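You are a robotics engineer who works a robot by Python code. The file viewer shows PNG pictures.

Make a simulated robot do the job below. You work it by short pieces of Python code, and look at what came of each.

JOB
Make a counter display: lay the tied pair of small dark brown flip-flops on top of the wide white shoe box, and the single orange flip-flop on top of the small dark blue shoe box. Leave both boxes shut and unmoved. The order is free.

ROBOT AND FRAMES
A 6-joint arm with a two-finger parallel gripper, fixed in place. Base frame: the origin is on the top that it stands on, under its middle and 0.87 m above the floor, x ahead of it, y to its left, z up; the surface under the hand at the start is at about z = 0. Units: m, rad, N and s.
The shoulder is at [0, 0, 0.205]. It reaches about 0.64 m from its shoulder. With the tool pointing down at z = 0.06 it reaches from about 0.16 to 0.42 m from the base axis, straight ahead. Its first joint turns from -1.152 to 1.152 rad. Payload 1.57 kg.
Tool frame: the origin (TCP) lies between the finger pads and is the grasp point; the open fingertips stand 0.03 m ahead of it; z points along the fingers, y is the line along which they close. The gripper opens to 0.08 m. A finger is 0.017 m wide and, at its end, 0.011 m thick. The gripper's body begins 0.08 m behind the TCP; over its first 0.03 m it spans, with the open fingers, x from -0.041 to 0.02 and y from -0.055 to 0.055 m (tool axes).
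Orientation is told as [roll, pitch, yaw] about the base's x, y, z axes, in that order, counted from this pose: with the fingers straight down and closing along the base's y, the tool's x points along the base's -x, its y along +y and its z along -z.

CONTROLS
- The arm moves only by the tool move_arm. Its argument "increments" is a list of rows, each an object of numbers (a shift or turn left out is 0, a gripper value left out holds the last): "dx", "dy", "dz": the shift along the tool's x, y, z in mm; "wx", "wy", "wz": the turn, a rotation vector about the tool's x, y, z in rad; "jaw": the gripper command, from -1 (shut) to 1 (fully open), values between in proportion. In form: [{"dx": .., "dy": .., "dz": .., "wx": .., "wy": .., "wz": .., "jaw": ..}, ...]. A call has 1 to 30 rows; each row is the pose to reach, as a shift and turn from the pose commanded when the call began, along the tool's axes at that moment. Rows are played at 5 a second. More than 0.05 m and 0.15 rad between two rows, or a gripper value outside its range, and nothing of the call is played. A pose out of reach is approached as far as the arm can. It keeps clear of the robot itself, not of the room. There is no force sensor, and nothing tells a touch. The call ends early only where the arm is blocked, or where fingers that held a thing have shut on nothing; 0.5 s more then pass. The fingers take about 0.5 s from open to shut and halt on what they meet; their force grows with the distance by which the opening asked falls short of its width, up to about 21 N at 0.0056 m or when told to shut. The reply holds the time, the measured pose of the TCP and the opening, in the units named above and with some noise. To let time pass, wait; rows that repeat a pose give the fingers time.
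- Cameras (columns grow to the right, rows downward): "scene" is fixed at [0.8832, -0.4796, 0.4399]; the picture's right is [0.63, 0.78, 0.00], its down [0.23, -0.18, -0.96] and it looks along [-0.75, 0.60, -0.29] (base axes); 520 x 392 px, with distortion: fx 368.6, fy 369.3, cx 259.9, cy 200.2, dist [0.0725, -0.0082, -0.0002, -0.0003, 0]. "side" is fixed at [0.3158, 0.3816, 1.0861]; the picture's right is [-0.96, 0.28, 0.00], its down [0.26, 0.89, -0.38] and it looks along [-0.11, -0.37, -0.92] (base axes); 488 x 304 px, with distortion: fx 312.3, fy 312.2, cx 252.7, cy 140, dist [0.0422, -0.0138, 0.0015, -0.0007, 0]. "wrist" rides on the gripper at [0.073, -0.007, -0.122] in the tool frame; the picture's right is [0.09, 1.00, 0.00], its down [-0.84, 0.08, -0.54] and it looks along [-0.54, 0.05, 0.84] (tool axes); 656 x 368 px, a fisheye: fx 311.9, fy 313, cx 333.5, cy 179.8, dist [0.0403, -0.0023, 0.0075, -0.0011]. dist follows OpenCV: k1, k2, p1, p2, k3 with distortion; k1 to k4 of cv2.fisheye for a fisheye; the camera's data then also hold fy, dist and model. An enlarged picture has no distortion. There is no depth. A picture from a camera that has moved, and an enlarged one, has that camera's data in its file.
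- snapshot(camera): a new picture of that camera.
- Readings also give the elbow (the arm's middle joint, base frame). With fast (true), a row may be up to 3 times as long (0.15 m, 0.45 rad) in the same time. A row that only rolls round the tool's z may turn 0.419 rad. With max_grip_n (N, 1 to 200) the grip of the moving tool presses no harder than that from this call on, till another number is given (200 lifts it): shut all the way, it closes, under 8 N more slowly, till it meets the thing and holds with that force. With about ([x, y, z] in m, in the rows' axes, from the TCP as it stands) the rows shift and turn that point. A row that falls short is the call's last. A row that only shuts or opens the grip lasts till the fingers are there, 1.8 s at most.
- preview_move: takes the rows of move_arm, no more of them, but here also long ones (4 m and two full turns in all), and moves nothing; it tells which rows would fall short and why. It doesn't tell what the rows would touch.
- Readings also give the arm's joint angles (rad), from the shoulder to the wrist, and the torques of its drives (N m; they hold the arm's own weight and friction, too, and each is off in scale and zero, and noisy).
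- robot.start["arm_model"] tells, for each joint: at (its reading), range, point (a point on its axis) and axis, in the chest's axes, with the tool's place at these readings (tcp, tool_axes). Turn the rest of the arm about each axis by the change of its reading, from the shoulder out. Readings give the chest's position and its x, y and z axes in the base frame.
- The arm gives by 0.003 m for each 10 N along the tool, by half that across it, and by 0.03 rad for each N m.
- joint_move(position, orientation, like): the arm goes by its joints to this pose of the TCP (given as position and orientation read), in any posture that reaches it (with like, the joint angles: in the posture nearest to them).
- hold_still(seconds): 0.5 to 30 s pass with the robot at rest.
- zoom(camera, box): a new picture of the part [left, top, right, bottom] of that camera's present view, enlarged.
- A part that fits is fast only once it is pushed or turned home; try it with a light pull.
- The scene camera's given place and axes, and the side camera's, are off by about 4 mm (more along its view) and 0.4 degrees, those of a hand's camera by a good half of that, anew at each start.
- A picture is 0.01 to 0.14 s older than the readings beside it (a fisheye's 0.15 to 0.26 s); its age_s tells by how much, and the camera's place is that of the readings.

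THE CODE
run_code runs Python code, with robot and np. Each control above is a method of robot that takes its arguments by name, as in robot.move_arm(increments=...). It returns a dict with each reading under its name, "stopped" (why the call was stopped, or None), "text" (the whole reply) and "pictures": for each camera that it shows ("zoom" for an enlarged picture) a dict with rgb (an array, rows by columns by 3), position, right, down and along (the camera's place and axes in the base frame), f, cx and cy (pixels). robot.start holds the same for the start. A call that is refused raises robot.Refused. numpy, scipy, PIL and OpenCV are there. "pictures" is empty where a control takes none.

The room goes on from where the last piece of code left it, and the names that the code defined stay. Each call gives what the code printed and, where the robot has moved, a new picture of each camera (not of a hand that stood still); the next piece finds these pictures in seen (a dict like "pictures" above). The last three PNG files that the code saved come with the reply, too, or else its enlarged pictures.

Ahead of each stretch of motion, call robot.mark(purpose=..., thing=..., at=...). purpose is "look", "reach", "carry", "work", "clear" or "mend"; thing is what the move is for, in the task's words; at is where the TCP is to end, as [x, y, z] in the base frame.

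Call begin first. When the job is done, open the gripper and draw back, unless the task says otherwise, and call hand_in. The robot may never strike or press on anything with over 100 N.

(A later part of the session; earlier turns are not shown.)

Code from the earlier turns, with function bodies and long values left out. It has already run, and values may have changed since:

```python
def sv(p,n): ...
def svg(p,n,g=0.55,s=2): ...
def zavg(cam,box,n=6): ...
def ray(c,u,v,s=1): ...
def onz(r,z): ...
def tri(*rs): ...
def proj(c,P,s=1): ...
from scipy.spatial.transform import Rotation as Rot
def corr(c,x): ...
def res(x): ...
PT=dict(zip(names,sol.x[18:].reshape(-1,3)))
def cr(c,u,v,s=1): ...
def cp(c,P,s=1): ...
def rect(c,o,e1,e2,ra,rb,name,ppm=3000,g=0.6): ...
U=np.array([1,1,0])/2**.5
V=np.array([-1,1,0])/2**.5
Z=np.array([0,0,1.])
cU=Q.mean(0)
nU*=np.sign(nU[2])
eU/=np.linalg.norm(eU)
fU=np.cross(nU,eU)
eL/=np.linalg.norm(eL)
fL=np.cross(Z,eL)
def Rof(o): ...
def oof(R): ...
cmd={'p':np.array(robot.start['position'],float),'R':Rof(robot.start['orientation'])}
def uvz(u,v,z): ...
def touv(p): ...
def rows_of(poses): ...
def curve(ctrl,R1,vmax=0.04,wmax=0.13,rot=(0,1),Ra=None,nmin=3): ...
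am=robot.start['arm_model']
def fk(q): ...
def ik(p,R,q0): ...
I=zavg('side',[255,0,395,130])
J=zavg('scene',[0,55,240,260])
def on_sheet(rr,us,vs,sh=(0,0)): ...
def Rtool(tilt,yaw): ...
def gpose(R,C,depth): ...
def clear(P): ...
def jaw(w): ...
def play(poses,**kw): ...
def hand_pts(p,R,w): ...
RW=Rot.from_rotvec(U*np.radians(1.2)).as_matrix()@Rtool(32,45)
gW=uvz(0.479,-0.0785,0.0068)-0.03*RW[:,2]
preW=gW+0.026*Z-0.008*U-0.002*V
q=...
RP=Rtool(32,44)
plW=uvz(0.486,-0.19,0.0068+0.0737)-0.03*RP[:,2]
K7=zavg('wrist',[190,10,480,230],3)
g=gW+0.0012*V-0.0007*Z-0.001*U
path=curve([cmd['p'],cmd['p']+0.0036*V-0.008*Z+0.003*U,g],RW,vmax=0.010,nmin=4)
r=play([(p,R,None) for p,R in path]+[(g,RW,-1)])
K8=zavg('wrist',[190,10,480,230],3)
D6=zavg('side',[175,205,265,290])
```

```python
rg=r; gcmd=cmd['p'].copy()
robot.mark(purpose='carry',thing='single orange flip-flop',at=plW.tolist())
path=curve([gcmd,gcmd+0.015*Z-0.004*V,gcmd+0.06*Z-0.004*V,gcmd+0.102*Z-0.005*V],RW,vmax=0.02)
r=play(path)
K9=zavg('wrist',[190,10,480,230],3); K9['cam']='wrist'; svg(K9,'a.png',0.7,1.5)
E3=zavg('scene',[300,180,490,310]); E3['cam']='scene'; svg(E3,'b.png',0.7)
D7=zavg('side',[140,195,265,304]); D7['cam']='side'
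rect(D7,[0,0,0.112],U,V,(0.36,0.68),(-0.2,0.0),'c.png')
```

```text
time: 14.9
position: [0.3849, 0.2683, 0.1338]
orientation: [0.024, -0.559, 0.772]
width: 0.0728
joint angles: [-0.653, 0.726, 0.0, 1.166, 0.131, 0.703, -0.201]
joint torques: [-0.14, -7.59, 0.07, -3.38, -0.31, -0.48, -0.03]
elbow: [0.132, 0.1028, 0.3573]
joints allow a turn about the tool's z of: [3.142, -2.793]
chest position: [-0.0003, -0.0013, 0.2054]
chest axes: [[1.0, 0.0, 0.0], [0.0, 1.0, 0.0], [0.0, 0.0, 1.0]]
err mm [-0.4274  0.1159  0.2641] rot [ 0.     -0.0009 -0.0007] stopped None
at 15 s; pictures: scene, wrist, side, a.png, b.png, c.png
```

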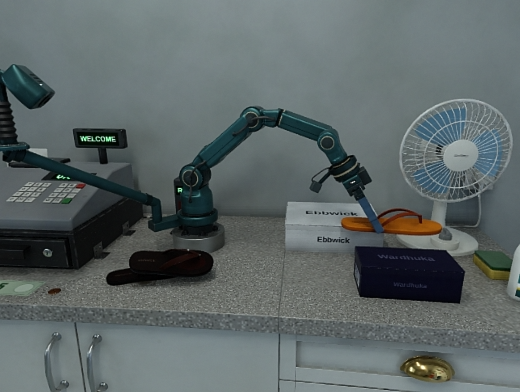

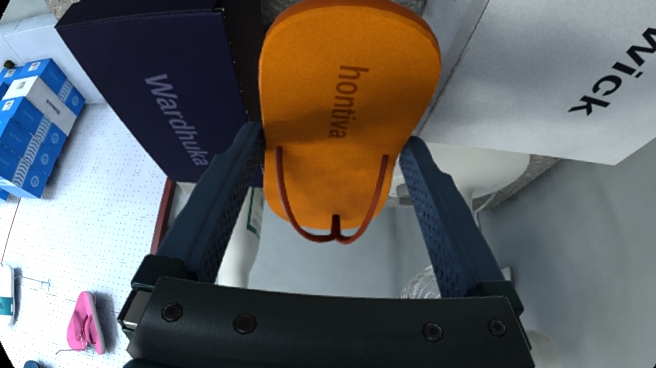

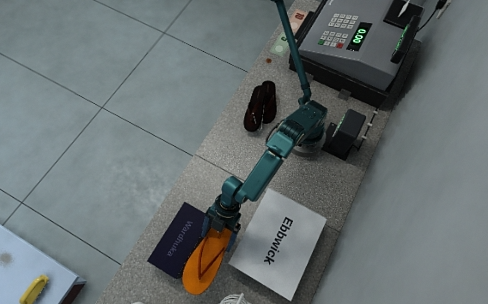

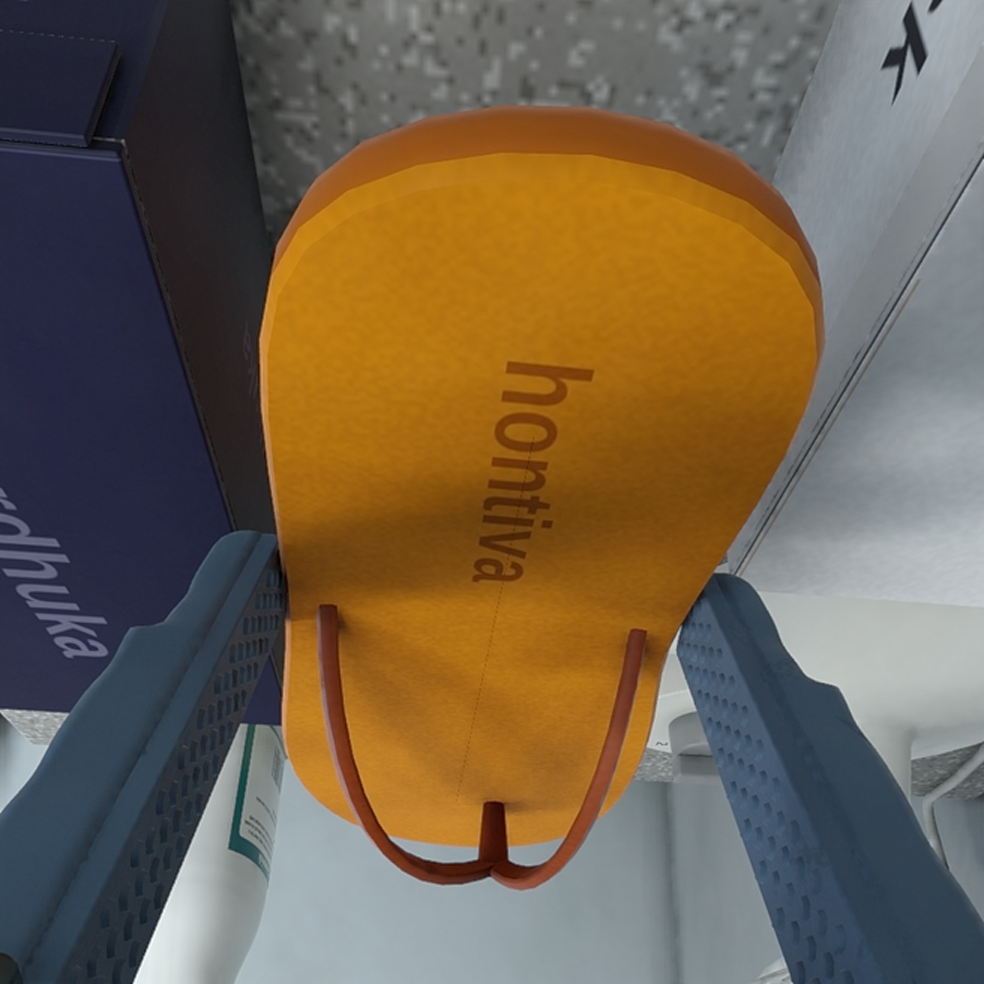

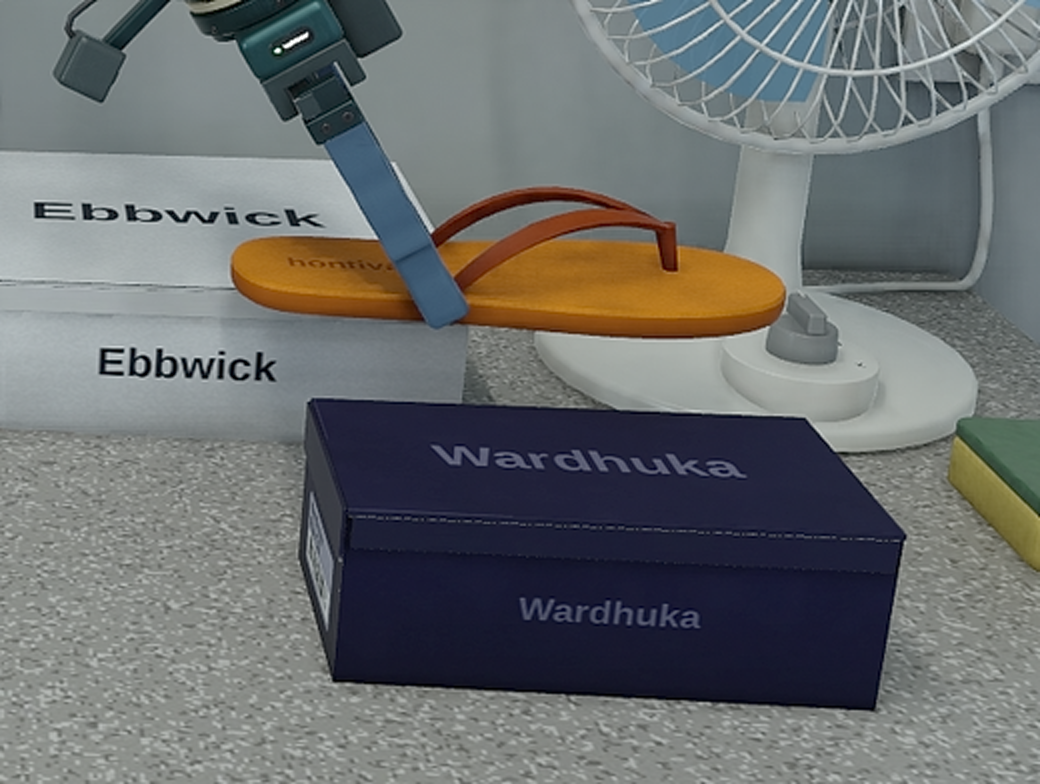

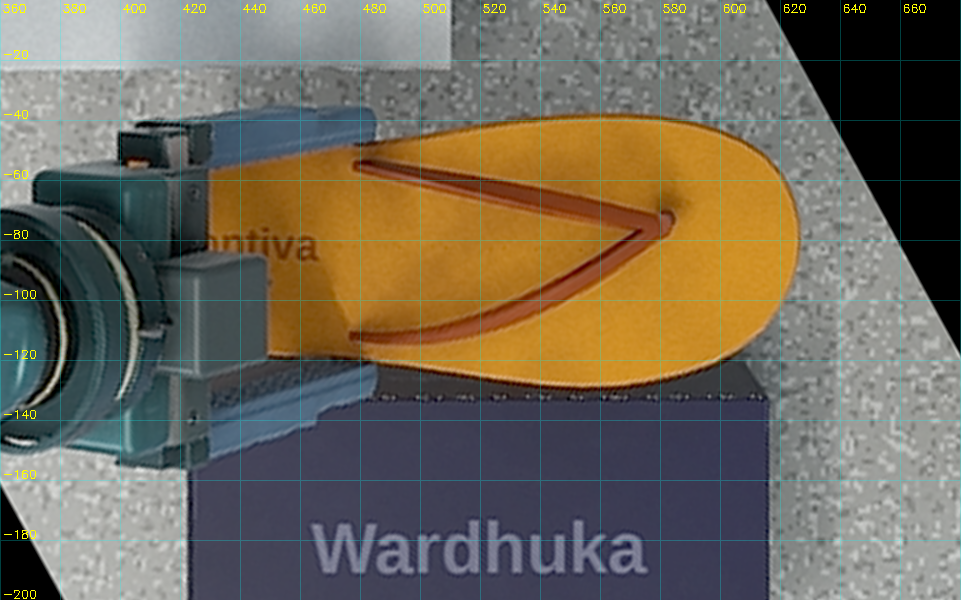

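```python
RP=Rot.from_rotvec(U*np.radians(0.4)).as_matrix()@Rtool(32,45)
p0=cmd['p'].copy(); pl=p0+0.009*U-0.1068*V; pl[2]=0.0323+0.0737-0.0008
path=curve([p0,p0-0.07*V+0.003*U,pl+0.032*Z-0.002*U,pl+0.02*Z,pl],RP,vmax=0.02,rot=(0,0.7))
q=np.array(r['joint angles'])
for p,R in path:
    q,e=ik(p,R,q); print(touv(p),q,round(e,4))
pv=robot.preview_move(increments=rows_of(path))['text']; print(pv)
assert 'every row' in pv
robot.mark(purpose='carry',thing='single orange flip-flop',at=pl.tolist())
r=play(path)
E3=zavg('scene',[335,215,485,310]); E3['cam']='scene'; svg(E3,'b.png',0.7)
D7=zavg('side',[135,195,245,304]); D7['cam']='side'
rect(D7,[0,0,0.08],U,V,(0.36,0.68),(-0.28,-0.1),'c.png')
```

```text
[ 0.4624 -0.0895  0.1335] [-0.6353  0.7364  0.      1.1441  0.1474  0.715  -0.2286] 0.0
[ 0.4632 -0.1063  0.1337] [-0.5908  0.7658  0.      1.0825  0.1724  0.7531 -0.2828] 0.0
[ 0.4643 -0.126   0.1338] [-0.5407  0.8074  0.      0.9966  0.1956  0.8045 -0.3381] 0.0
[ 0.4657 -0.1456  0.1337] [-0.4926  0.8598  0.      0.891   0.2137  0.8651 -0.385 ] 0.0
[ 0.4674 -0.1652  0.1326] [-0.4465  0.9287  0.      0.757   0.228   0.9376 -0.4233] 0.0
[ 0.4696 -0.1836  0.1267] [-0.4047  1.0227  0.      0.5932  0.2406  1.015  -0.4526] 0.0
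[ 0.471  -0.1895  0.1117] [-0.392   1.0653  0.      0.5796  0.2522  0.9899 -0.4756] 0.0
[ 0.4711 -0.1896  0.1052] [-0.3917  1.069   0.      0.6047  0.2573  0.9624 -0.4847] 0.0
every row is in reach
time: 16.9
position: [0.4682, 0.1981, 0.1074]
orientation: [0.01, -0.558, 0.78]
width: 0.0728
joint angles: [-0.389, 1.073, 0.0, 0.585, 0.257, 0.981, -0.483]
joint torques: [-0.14, -5.44, 0.02, -1.93, -0.2, 0.11, -0.15]
elbow: [0.1962, 0.0817, 0.2905]
joints allow a turn about the tool's z of: [3.491, -2.443]
chest position: [-0.0003, -0.0013, 0.2054]
chest axes: [[1.0, 0.0, 0.0], [0.0, 1.0, 0.0], [0.0, 0.0, 1.0]]
err mm [ 0.9896 -0.9291  2.2   ] rot [ 0.0007  0.0014 -0.0001] stopped None
at 17 s; pictures: scene, wrist, side, b.png, c.png
```

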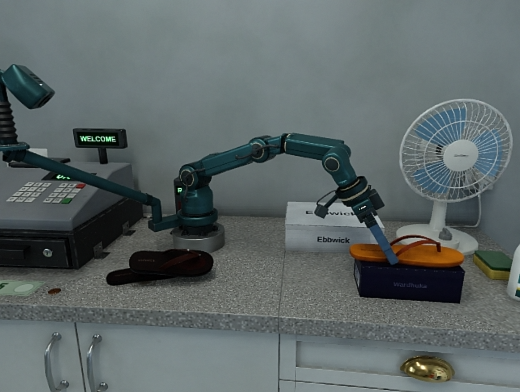

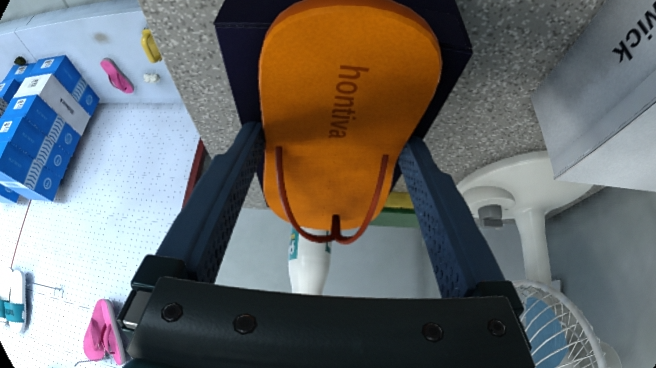

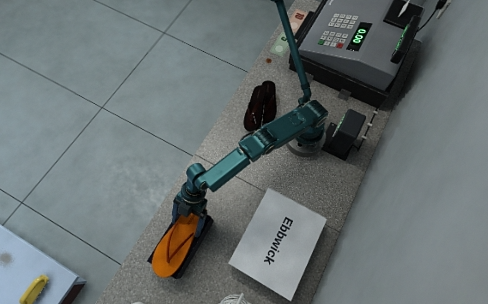

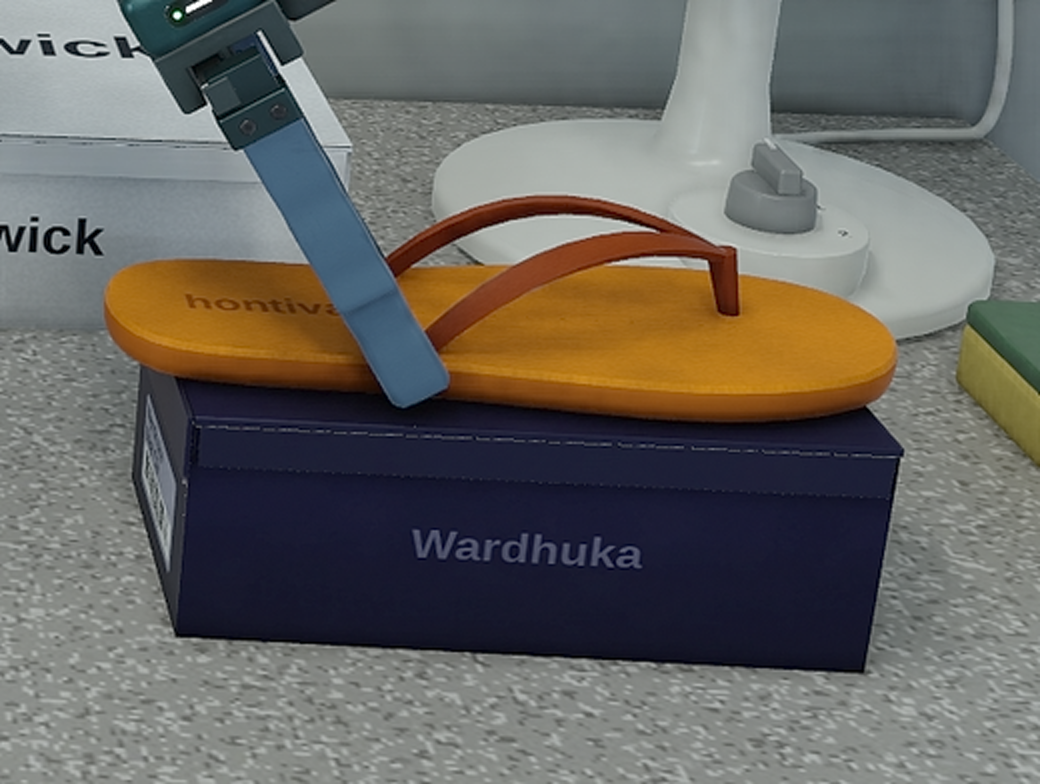

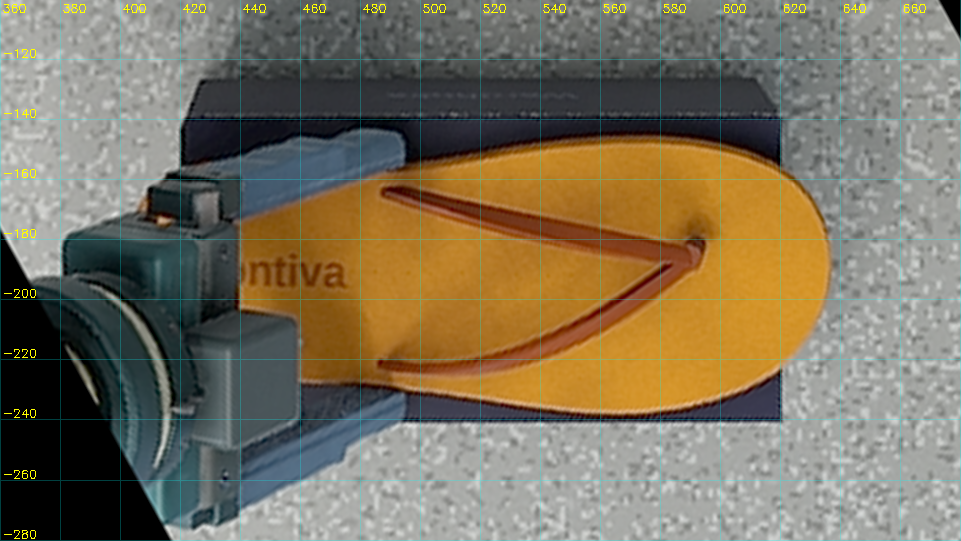

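```python
I['cam']='side';J['cam']='scene'
pole0=tri(cr(I,394,405,2),cr(J,580,548,2));pole1=tri(cr(I,262,2,2),cr(J,105,388,2));print(pole0,pole1)
e2=Rot.from_rotvec(nU*np.radians(-2.5)).apply(eU); f2=np.cross(nU,e2)
t=np.radians(13); z2=np.sin(t)*e2-np.cos(t)*nU
RB=np.stack([np.cross(f2,z2),f2,z2],1)
cB=cU-0.013*eU-0.0025*fU-0.006*nU
gB=cB+(0.015-0.03)*z2
preB=gB-0.05*z2
print(gB,oof(RB),clear(hand_pts(gB,RB,0.078)))
outU=np.array([(-72,0),(-68,15),(-55,25),(0,26),(65,33),(100,24),(116,0),(105,-24),(85,-35),(55,-39),(0,-31),(-55,-26),(-68,-18)])/1000
outL=np.array([(-54,0),(-50,17),(-36,28),(20,30),(80,36),(118,26),(136,0),(125,-24),(80,-36),(20,-29),(-36,-27),(-50,-17)])/1000
PU=cU+outU[:,:1]*eU+outU[:,1:]*fU; PL=PT['lk']+outL[:,:1]*eL+outL[:,1:]*fL
allP=np.r_[PU,PU-0.012*nU,PL]
for dy in (-15,-21,-26,-32):
    Rz=Rot.from_euler('z',dy,degrees=True).as_matrix(); Q=(allP-gB)@Rz.T
    ur=(Q@U).min(),(Q@U).max(); vr=(Q@V).min(),(Q@V).max()
    plB=uvz(0.380-np.mean(ur),0.0787-np.mean(vr),gB[2]+0.0785)
    print(dy,np.diff(ur),np.diff(vr),plB,ik(plB,Rz@RB,am['at']),ik(plB+0.03*Z,Rz@RB,am['at']))
p0=cmd['p'].copy(); zt=cmd['R'][:,2]
path=curve([p0,p0-0.07*zt+0.03*Z,uvz(0.33,-0.21,0.21),preB-0.13*z2+0.04*U,preB],RB,vmax=0.042,rot=(0.1,0.92))
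q=np.array(r['joint angles'])
for p,R in path+[(gB,RB)]:
    q,e=ik(p,R,q); print(touv(p),q,round(e,4),clear(hand_pts(p,R,0.08)))
print(robot.preview_move(increments=rows_of(path+[(gB,RB)]))['text'])
```

```text
(array([-0.0222, -0.1294,  0.1563]), [0.0028, 0.0028]) (array([ 0.0058, -0.3871,  0.3002]), [0.0006, 0.0006])
[ 0.1357 -0.1873  0.0608] [ 0.4509 -0.0619  0.9323] ({'blue': 414.1, 'white': 320.8}, 11.4)
-15 [0.2465] [0.1127] [0.2285 0.2988 0.1393] (array([-0.77  ,  0.6802,  0.    ,  1.1004,  0.4628,  1.2831, -0.0307]), np.float64(2.1404125323305126e-07)) (array([-0.7707,  0.6614,  0.    ,  0.9812,  0.4488,  1.4068,  0.0322]), np.float64(3.3660562654170664e-07))
-21 [0.2435] [0.1184] [0.2243 0.3006 0.1393] (array([-0.7903,  0.6205,  0.    ,  1.2097,  0.4615,  1.1846,  0.0612]), np.float64(1.7464208883879998e-07)) (array([-0.7913,  0.5952,  0.    ,  1.101 ,  0.4416,  1.3047,  0.1238]), np.float64(2.3471744548659988e-07))
-26 [0.239] [0.1236] [0.2202 0.3028 0.1393] (array([-0.8136,  0.5749,  0.    ,  1.2921,  0.4559,  1.1044,  0.1481]), np.float64(9.154499833520313e-08)) (array([-0.8149,  0.5454,  0.    ,  1.1896,  0.4313,  1.2231,  0.211 ]), np.float64(2.245153450789378e-07))
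-32 [0.2314] [0.134] [0.2161 0.3046 0.1393] (array([-0.8429,  0.5253,  0.    ,  1.3812,  0.4427,  1.0135,  0.26  ]), np.float64(1.360671222888833e-07)) (array([-0.8445,  0.4918,  0.    ,  1.284 ,  0.4129,  1.1319,  0.3233]), np.float64(1.7522210598424187e-07))
[ 0.4685 -0.1897  0.1111] [-0.3891  1.0443  0.      0.6256  0.2581  0.9669 -0.4866] 0.0001 ({'blue': 6.8, 'white': 113.5}, 80.8)
[ 0.4595 -0.1903  0.1268] [-0.3786  0.9683  0.      0.6991  0.2636  0.9718 -0.498 ] 0.0 ({'blue': 22.5, 'white': 115.6}, 96.5)
[ 0.4406 -0.1928  0.1476] [-0.3524  0.8439  0.      0.8368  0.2806  0.9659 -0.5328] 0.0 ({'blue': 43.4, 'white': 122.9}, 117.3)
[ 0.4109 -0.1981  0.1665] [-0.2977  0.7259  0.      0.9475  0.3133  1.0158 -0.5968] 0.0 ({'blue': 61.6, 'white': 134.7}, 135.2)
[ 0.3746 -0.2056  0.1799] [-0.219   0.6293  0.      1.0297  0.3504  1.1012 -0.6811] 0.0 ({'blue': 83.4, 'white': 147.4}, 147.1)
[ 0.3362 -0.214   0.1885] [-0.1267  0.5636  0.      1.0761  0.3792  1.21   -0.7704] 0.0 ({'blue': 108.6, 'white': 159.0}, 153.8)
[ 0.2972 -0.2226  0.1937] [-0.0277  0.5273  0.      1.0907  0.3943  1.3333 -0.859 ] 0.0 ({'blue': 137.3, 'white': 169.2}, 156.8)
[ 0.258  -0.2312  0.1963] [ 0.0735  0.5162  0.      1.0817  0.394   1.4616 -0.947 ] 0.0 ({'blue': 169.4, 'white': 178.3}, 157.2)
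[ 0.2187 -0.2395  0.1967] [ 0.1733  0.5252  0.      1.0579  0.3778  1.5853 -1.0362] 0.0 ({'blue': 203.6, 'white': 189.6}, 155.5)
[ 0.1793 -0.2474  0.1951] [ 0.2695  0.5489  0.      1.0283  0.3457  1.6957 -1.1292] 0.0 ({'blue': 239.3, 'white': 204.2}, 151.8)
[ 0.1398 -0.2545  0.1913] [ 0.3616  0.5818  0.      1.002   0.2984  1.7847 -1.2282] 0.0 ({'blue': 275.9, 'white': 224.5}, 146.1)
[ 0.1006 -0.2606  0.1851] [ 0.45    0.6183  0.      0.9887  0.2378  1.844  -1.3338] 0.0 ({'blue': 313.0, 'white': 248.6}, 138.2)
[ 0.0617 -0.265   0.1756] [ 0.5355  0.6533  0.      0.9986  0.1678  1.8655 -1.4435] 0.0 ({'blue': 350.0, 'white': 274.3}, 127.5)
[ 0.0248 -0.2668  0.162 ] [ 0.6169  0.6811  0.      1.0435  0.0971  1.8403 -1.5488] 0.0 ({'blue': 385.3, 'white': 299.2}, 112.8)
[-0.0057 -0.2646  0.1443] [ 0.6853  0.6959  0.      1.1283  0.0395  1.768  -1.6319] 0.0 ({'blue': 408.5, 'white': 318.6}, 94.5)
[-0.0253 -0.2589  0.1252] [ 0.7371  0.691   0.      1.2437  0.0126  1.6615 -1.6853] 0.0 ({'blue': 419.9, 'white': 328.6}, 75.4)
[-0.034  -0.2528  0.1109] [ 0.7612  0.6852  0.      1.3337  0.0019  1.5774 -1.7081] 0.0 ({'blue': 423.6, 'white': 331.3}, 61.0)
[-0.036  -0.2504  0.1057] [ 0.767   0.6833  0.      1.3659 -0.0006  1.5472 -1.7133] 0.0 ({'blue': 424.0, 'white': 331.4}, 55.9)
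[-0.0365 -0.2284  0.0608] [ 0.7671  0.6902  0.      1.6139 -0.0007  1.2922 -1.7132] 0.0 ({'blue': 414.1, 'white': 320.6}, 10.9)
every row is in reach
at 17 s; pictures: scene, wrist, side
```

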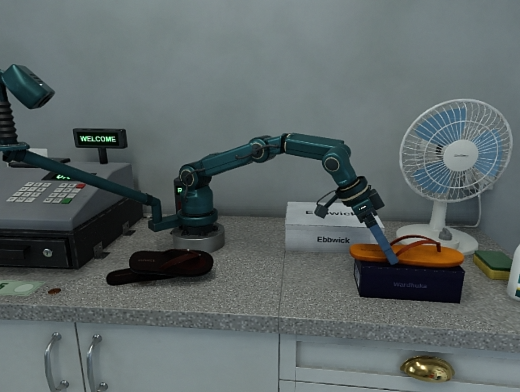

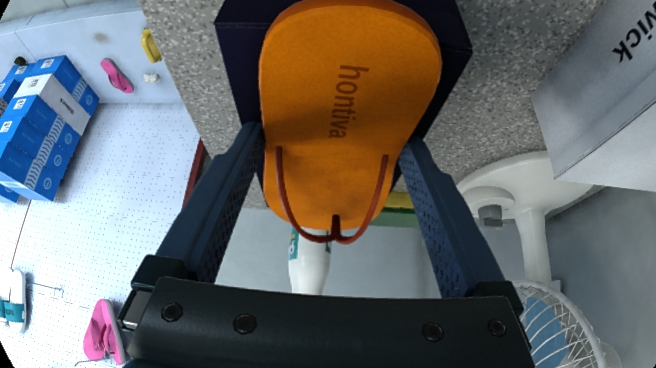

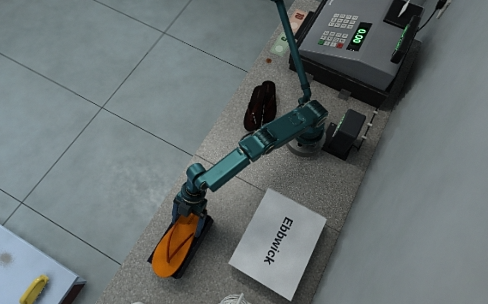

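```python
p0=cmd['p'].copy(); Rc=cmd['R'].copy(); p1=p0+0.045*Z-0.03*U
robot.mark(purpose='clear',thing='single orange flip-flop',at=p1.tolist())
r=play([(p0,Rc,1)]+[(p,R,1) for p,R in curve([p0,p0+0.025*Z-0.008*U,p1],Rc,vmax=0.026)])
assert not r['stopped']
robot.mark(purpose='reach',thing='tied pair of small dark brown flip-flops',at=gB.tolist())
path=curve([p1,uvz(0.36,-0.2,0.19),preB-0.11*z2+0.04*U,preB],RB,vmax=0.042,rot=(0.0,0.92))
r=play([(p,R,1) for p,R in path])
K10=zavg('wrist',[170,0,500,270],3); K10['cam']='wrist'; svg(K10,'a.png',0.6,1.5)
B2=zavg('scene',[100,225,220,315]); B2['cam']='scene'; svg(B2,'b.png')
A2=zavg('side',[225,78,301,140]); A2['cam']='side'; svg(A2,'c.png')
```

```text
time: 18.5
position: [0.4465, 0.1761, 0.1506]
orientation: [0.01, -0.558, 0.78]
width: 0.08
joint angles: [-0.356, 0.84, 0.0, 0.833, 0.278, 0.976, -0.525]
joint torques: [0.01, -7.57, -0.02, -3.04, -0.17, -0.32, -0.06]
elbow: [0.1746, 0.0653, 0.3372]
joints allow a turn about the tool's z of: [3.491, -2.443]
chest position: [-0.0003, -0.0013, 0.2054]
chest axes: [[1.0, 0.0, 0.0], [0.0, 1.0, 0.0], [0.0, 0.0, 1.0]]
err mm [ 0.5028 -1.7159  0.4   ] rot [ 0.0007  0.0014 -0.0001] stopped None
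time: 22.2
position: [0.1519, -0.2032, 0.1085]
orientation: [0.452, -0.064, 0.929]
width: 0.08
joint angles: [0.773, 0.682, 0.0, 1.36, 0.0, 1.555, -1.716]
joint torques: [-0.69, -5.47, 0.04, -1.53, -0.48, 0.25, 0.01]
elbow: [0.1153, -0.1142, 0.3669]
joints allow a turn about the tool's z of: [4.712, -1.222]
chest position: [-0.0003, -0.0013, 0.2054]
chest axes: [[1.0, 0.0, 0.0], [0.0, 1.0, 0.0], [0.0, 0.0, 1.0]]
err mm [ 0.3419 -0.6878  2.7703] rot [ 0.0024 -0.0004 -0.0032] stopped None
at 22 s; pictures: scene, wrist, side, a.png, b.png, c.png
```

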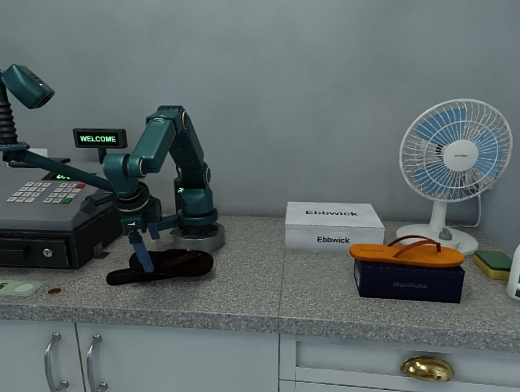

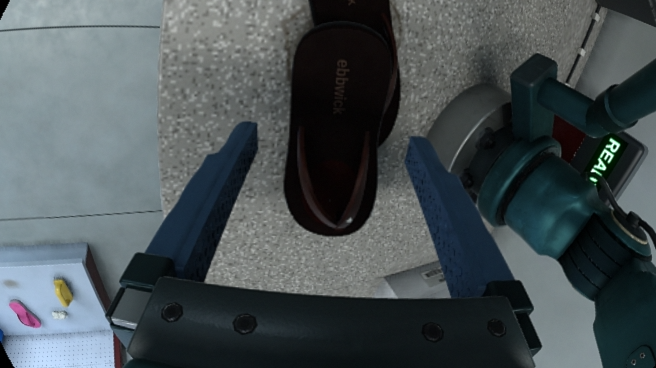

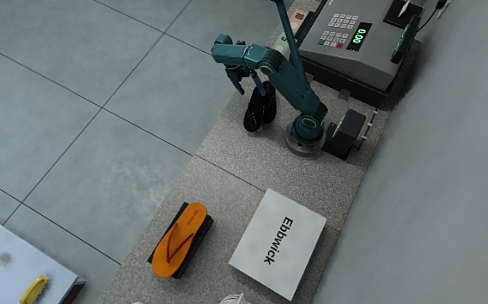

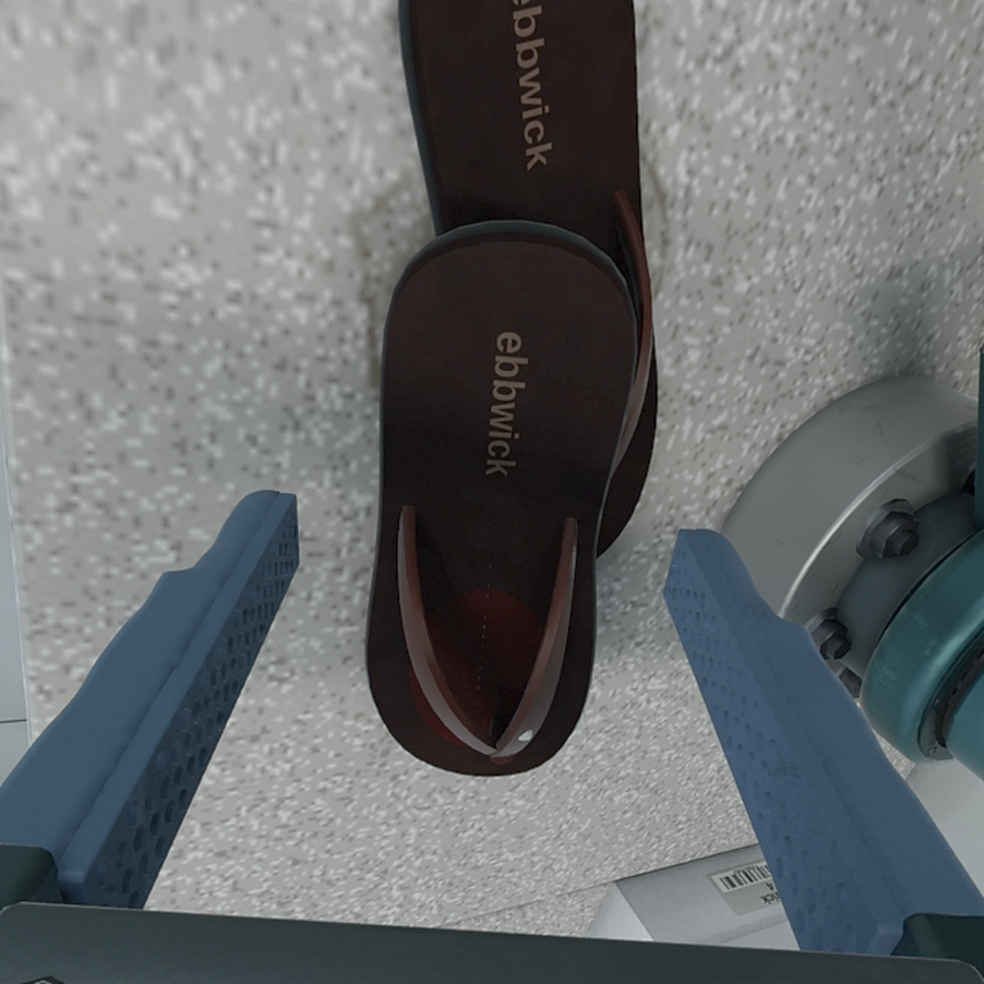

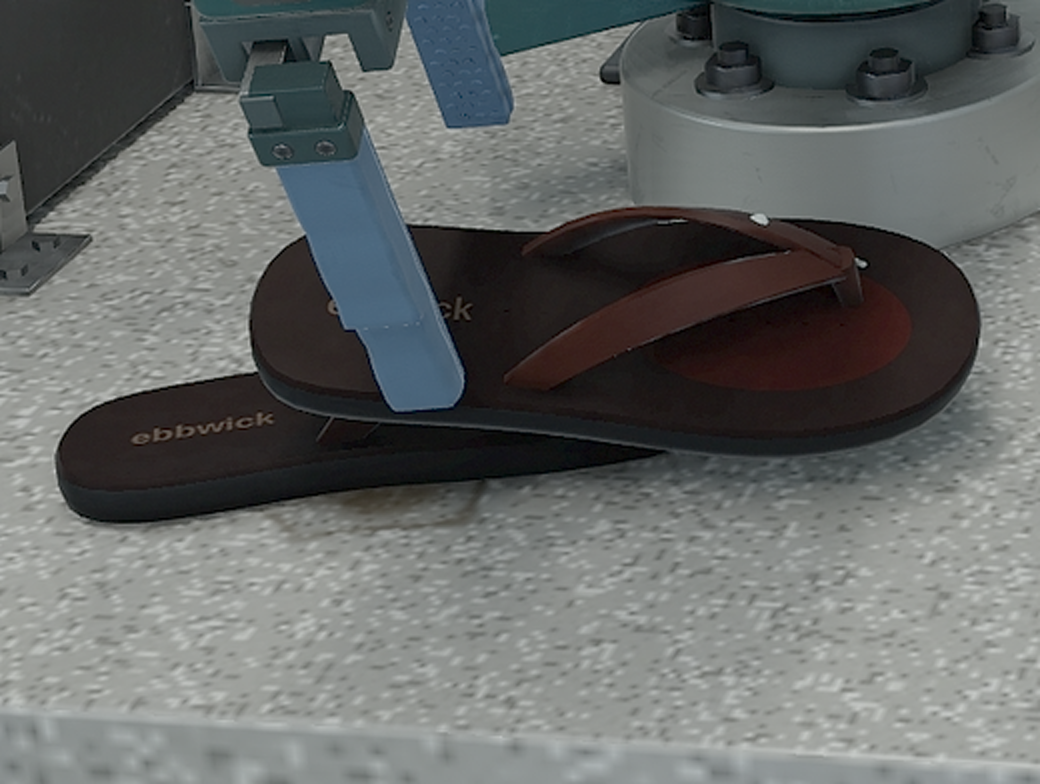

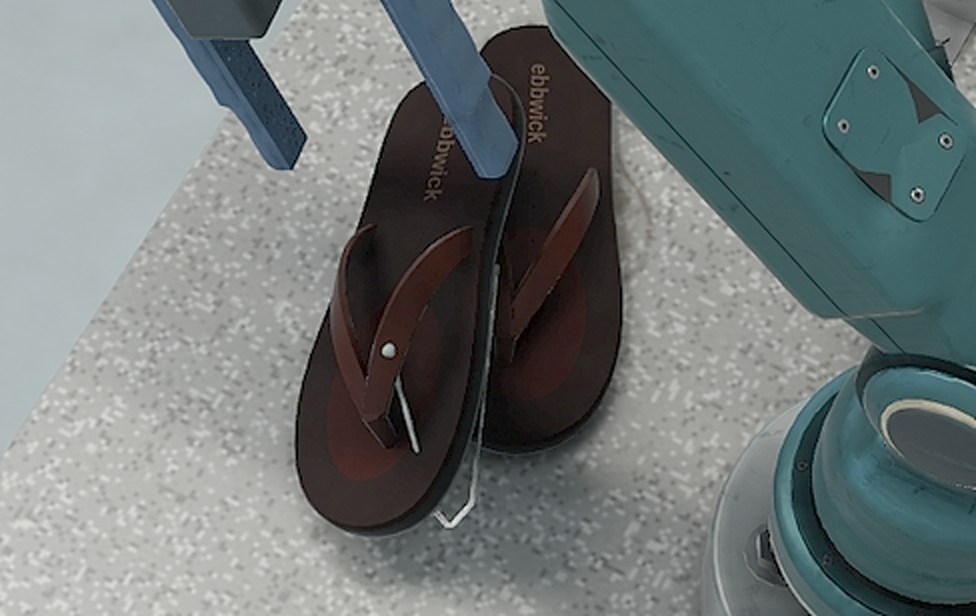

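```python
for n,px in (('ue',(509,343)),('uk',(498,468)),('knot',(525,736)),('uso',(408,507)),('usi',(571,519)),('lk',(538,158))): print(n,cp(K10,PT[n],1.5),px)
path=curve([cmd['p'],gB],RB,vmax=0.018)
r=play([(p,R,jaw(0.075)) for p,R in path]+[(gB,RB,-1)])
K11=zavg('wrist',[170,0,500,270],3); K11['cam']='wrist'; svg(K11,'a.png',0.6,1.5)
B2=zavg('scene',[100,225,220,315]); B2['cam']='scene'; svg(B2,'b.png')
```

```text
ue [[494.0879 356.5426]] (509, 343)
uk [[486.882  484.4041]] (498, 468)
knot [[517.165  747.7886]] (525, 736)
uso [[393.94  519.949]] (408, 507)
usi [[559.3911 529.049 ]] (571, 519)
lk [[522.9712 171.381 ]] (538, 158)
time: 24.2
position: [0.136, -0.1883, 0.0618]
orientation: [0.45, -0.062, 0.929]
width: 0.058
joint angles: [0.771, 0.688, 0.0, 1.611, 0.0, 1.297, -1.716]
joint torques: [-0.23, -5.63, 0.01, -1.73, -0.3, 0.34, -0.03]
elbow: [0.1165, -0.1131, 0.3672]
joints allow a turn about the tool's z of: [4.712, -1.222]
chest position: [-0.0003, -0.0013, 0.2054]
chest axes: [[1.0, 0.0, 0.0], [0.0, 1.0, 0.0], [0.0, 0.0, 1.0]]
err mm [ 0.2805 -1.0087  0.9865] rot [-0.0004 -0.0008 -0.0033] stopped None
at 24 s; pictures: scene, wrist, side, a.png, b.png
```

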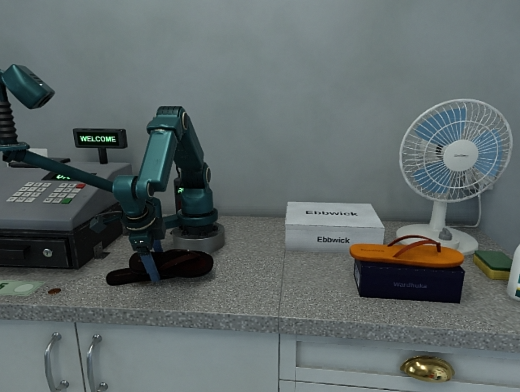

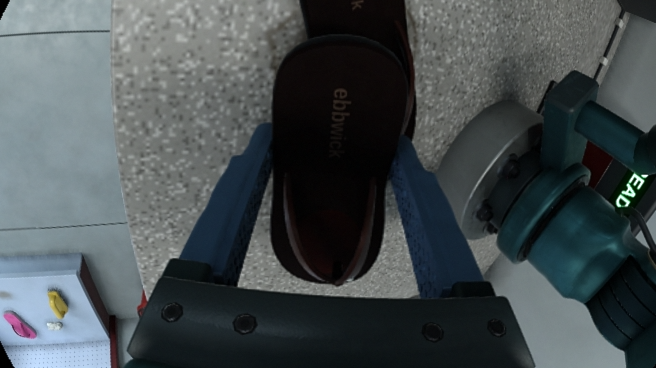

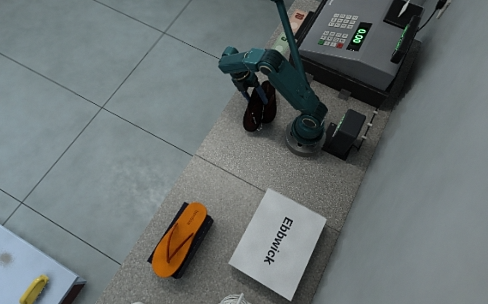

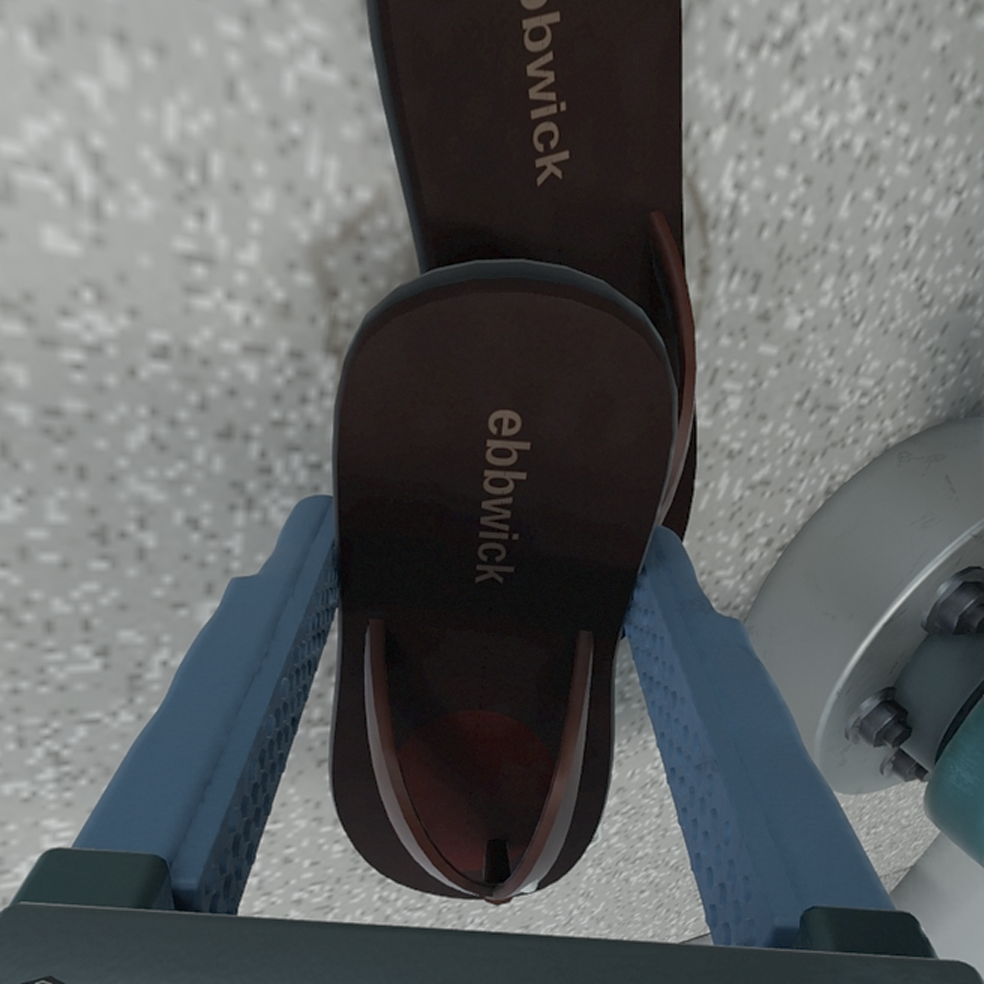

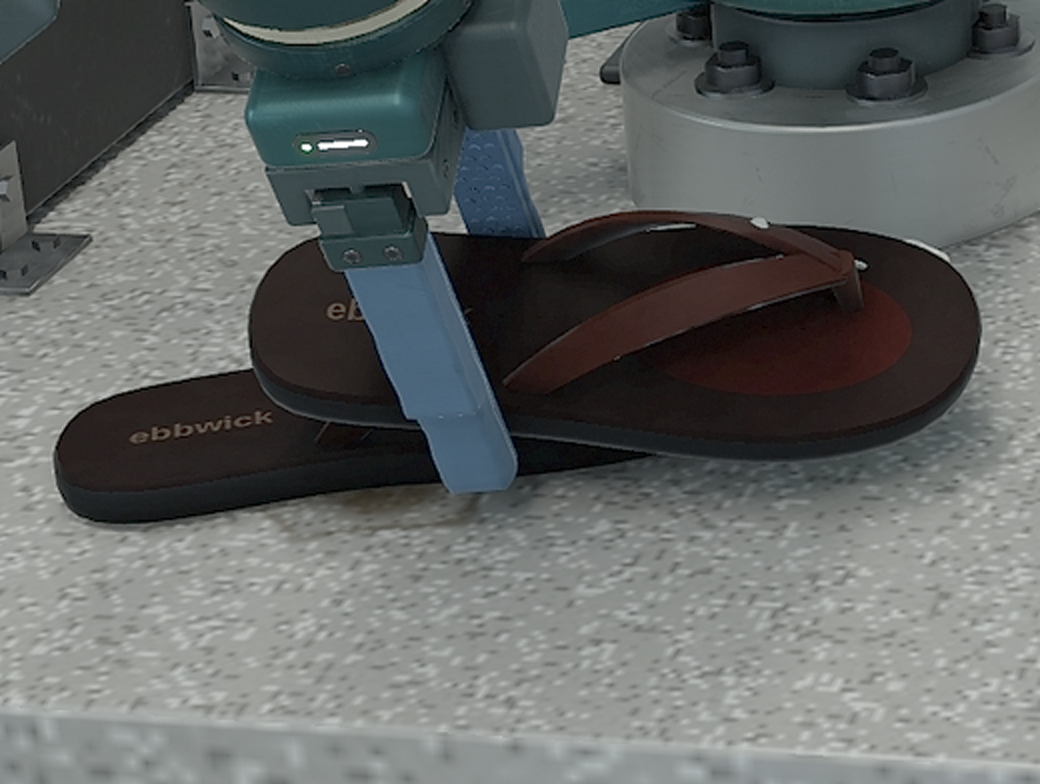

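```python
rgB=r
Rz=Rot.from_euler('z',-23,degrees=True).as_matrix(); RPB=Rz@RB
Q=(allP-gB)@Rz.T; ur=(Q@U).min(),(Q@U).max(); vr=(Q@V).min(),(Q@V).max()
plB=uvz(0.380-np.mean(ur),0.0787-np.mean(vr),gB[2]+0.0785)
robot.mark(purpose='carry',thing='tied pair of small dark brown flip-flops',at=plB.tolist())
mid=np.array([0.175,-0.135,0.165])
path=curve([gB,gB+0.06*Z+np.array([0.005,0,0]),mid],Rot.from_euler('z',-2,degrees=True).as_matrix()@RB,vmax=0.024)
r=play(path)
K12=zavg('wrist',[170,0,500,270],3); K12['cam']='wrist'; svg(K12,'a.png',0.6,1.5)
B3=zavg('scene',[115,170,255,275]); B3['cam']='scene'; svg(B3,'b.png')
```

```text
time: 26.1
position: [0.1748, -0.1345, 0.1651]
orientation: [0.45, -0.056, 0.893]
width: 0.058
joint angles: [0.567, 0.457, 0.0, 1.421, 0.099, 1.707, -1.484]
joint torques: [-0.33, -4.74, 0.06, -2.45, -0.22, 0.51, 0.0]
elbow: [0.1046, -0.0667, 0.3984]
joints allow a turn about the tool's z of: [4.363, -1.396]
chest position: [-0.0003, -0.0013, 0.2054]
chest axes: [[1.0, 0.0, 0.0], [0.0, 1.0, 0.0], [0.0, 0.0, 1.0]]
err mm [-0.2  0.5  0.1] rot [-0.0051  0.0029 -0.0044] stopped None
at 26 s; pictures: scene, wrist, side, a.png, b.png
```

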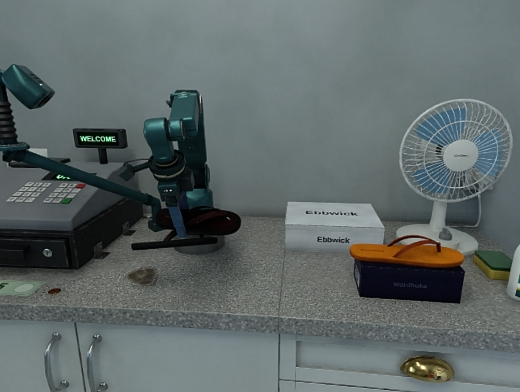

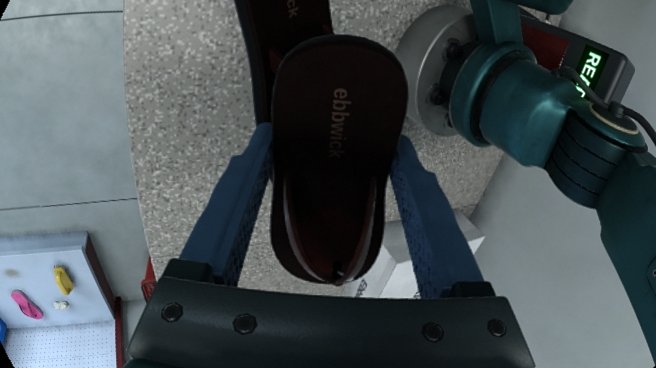

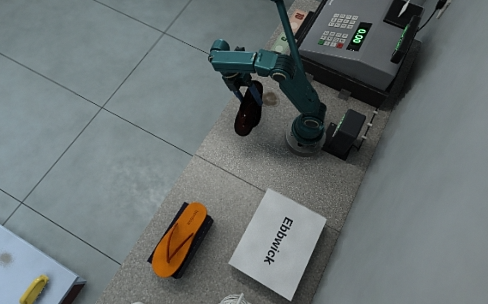

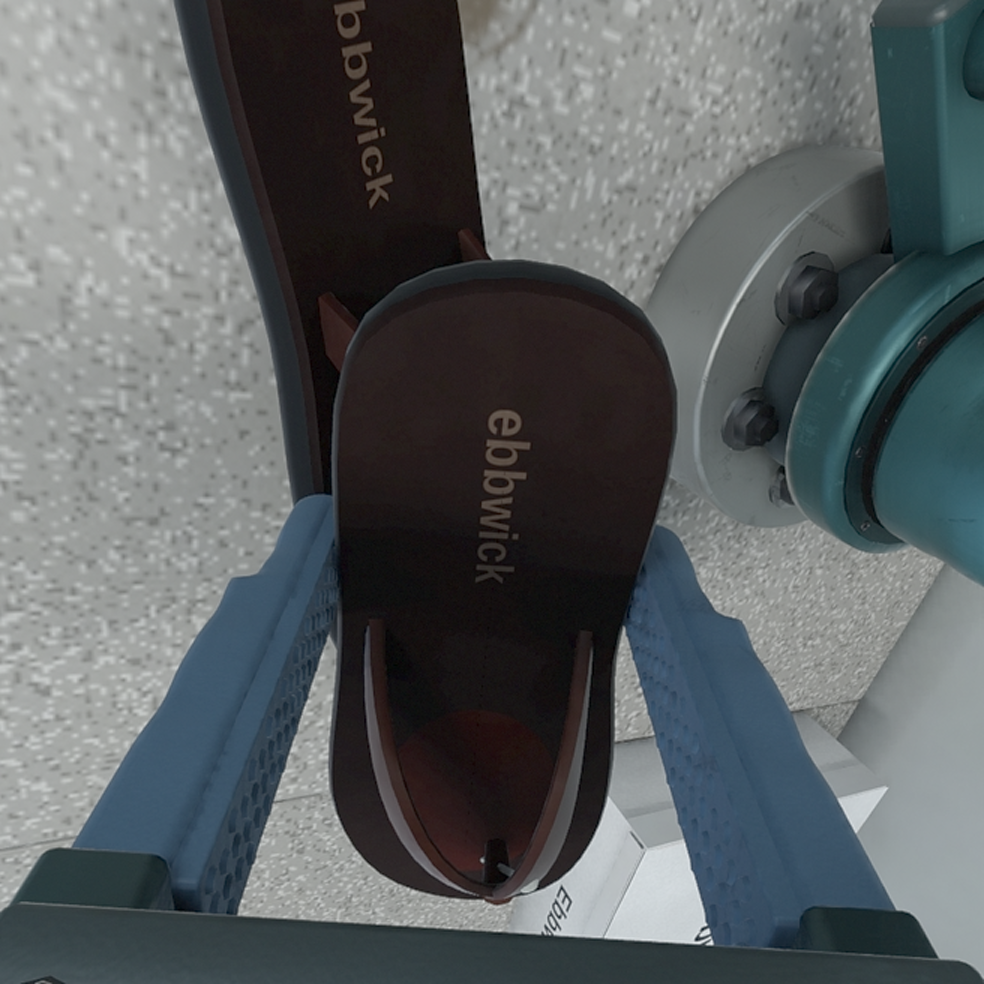

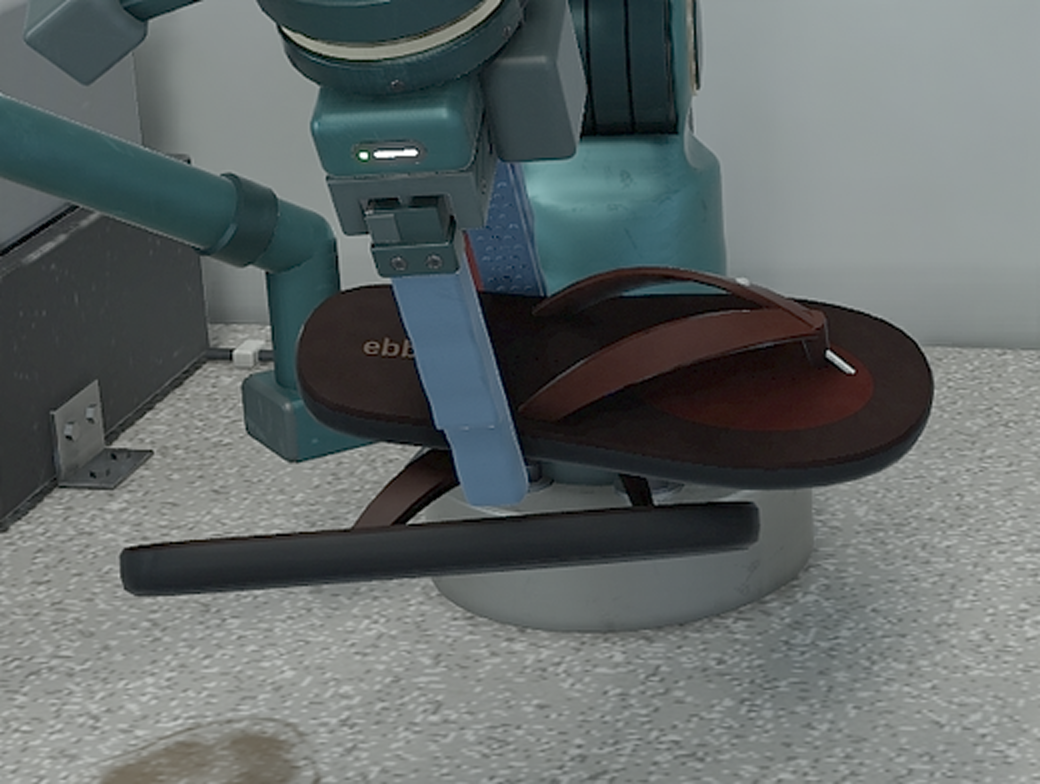

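```python
A3=zavg('side',[215,70,291,142]); A3['cam']='side'; svg(A3,'a.png')
K13=zavg('wrist',[200,0,420,150],4); K13['cam']='wrist'; svg(K13,'b.png',0.5,1.5)
B4=zavg('scene',[128,198,244,260]); B4['cam']='scene'; svg(B4,'c.png',0.45)
```

```text
at 26 s; pictures: a.png, b.png, c.png
```

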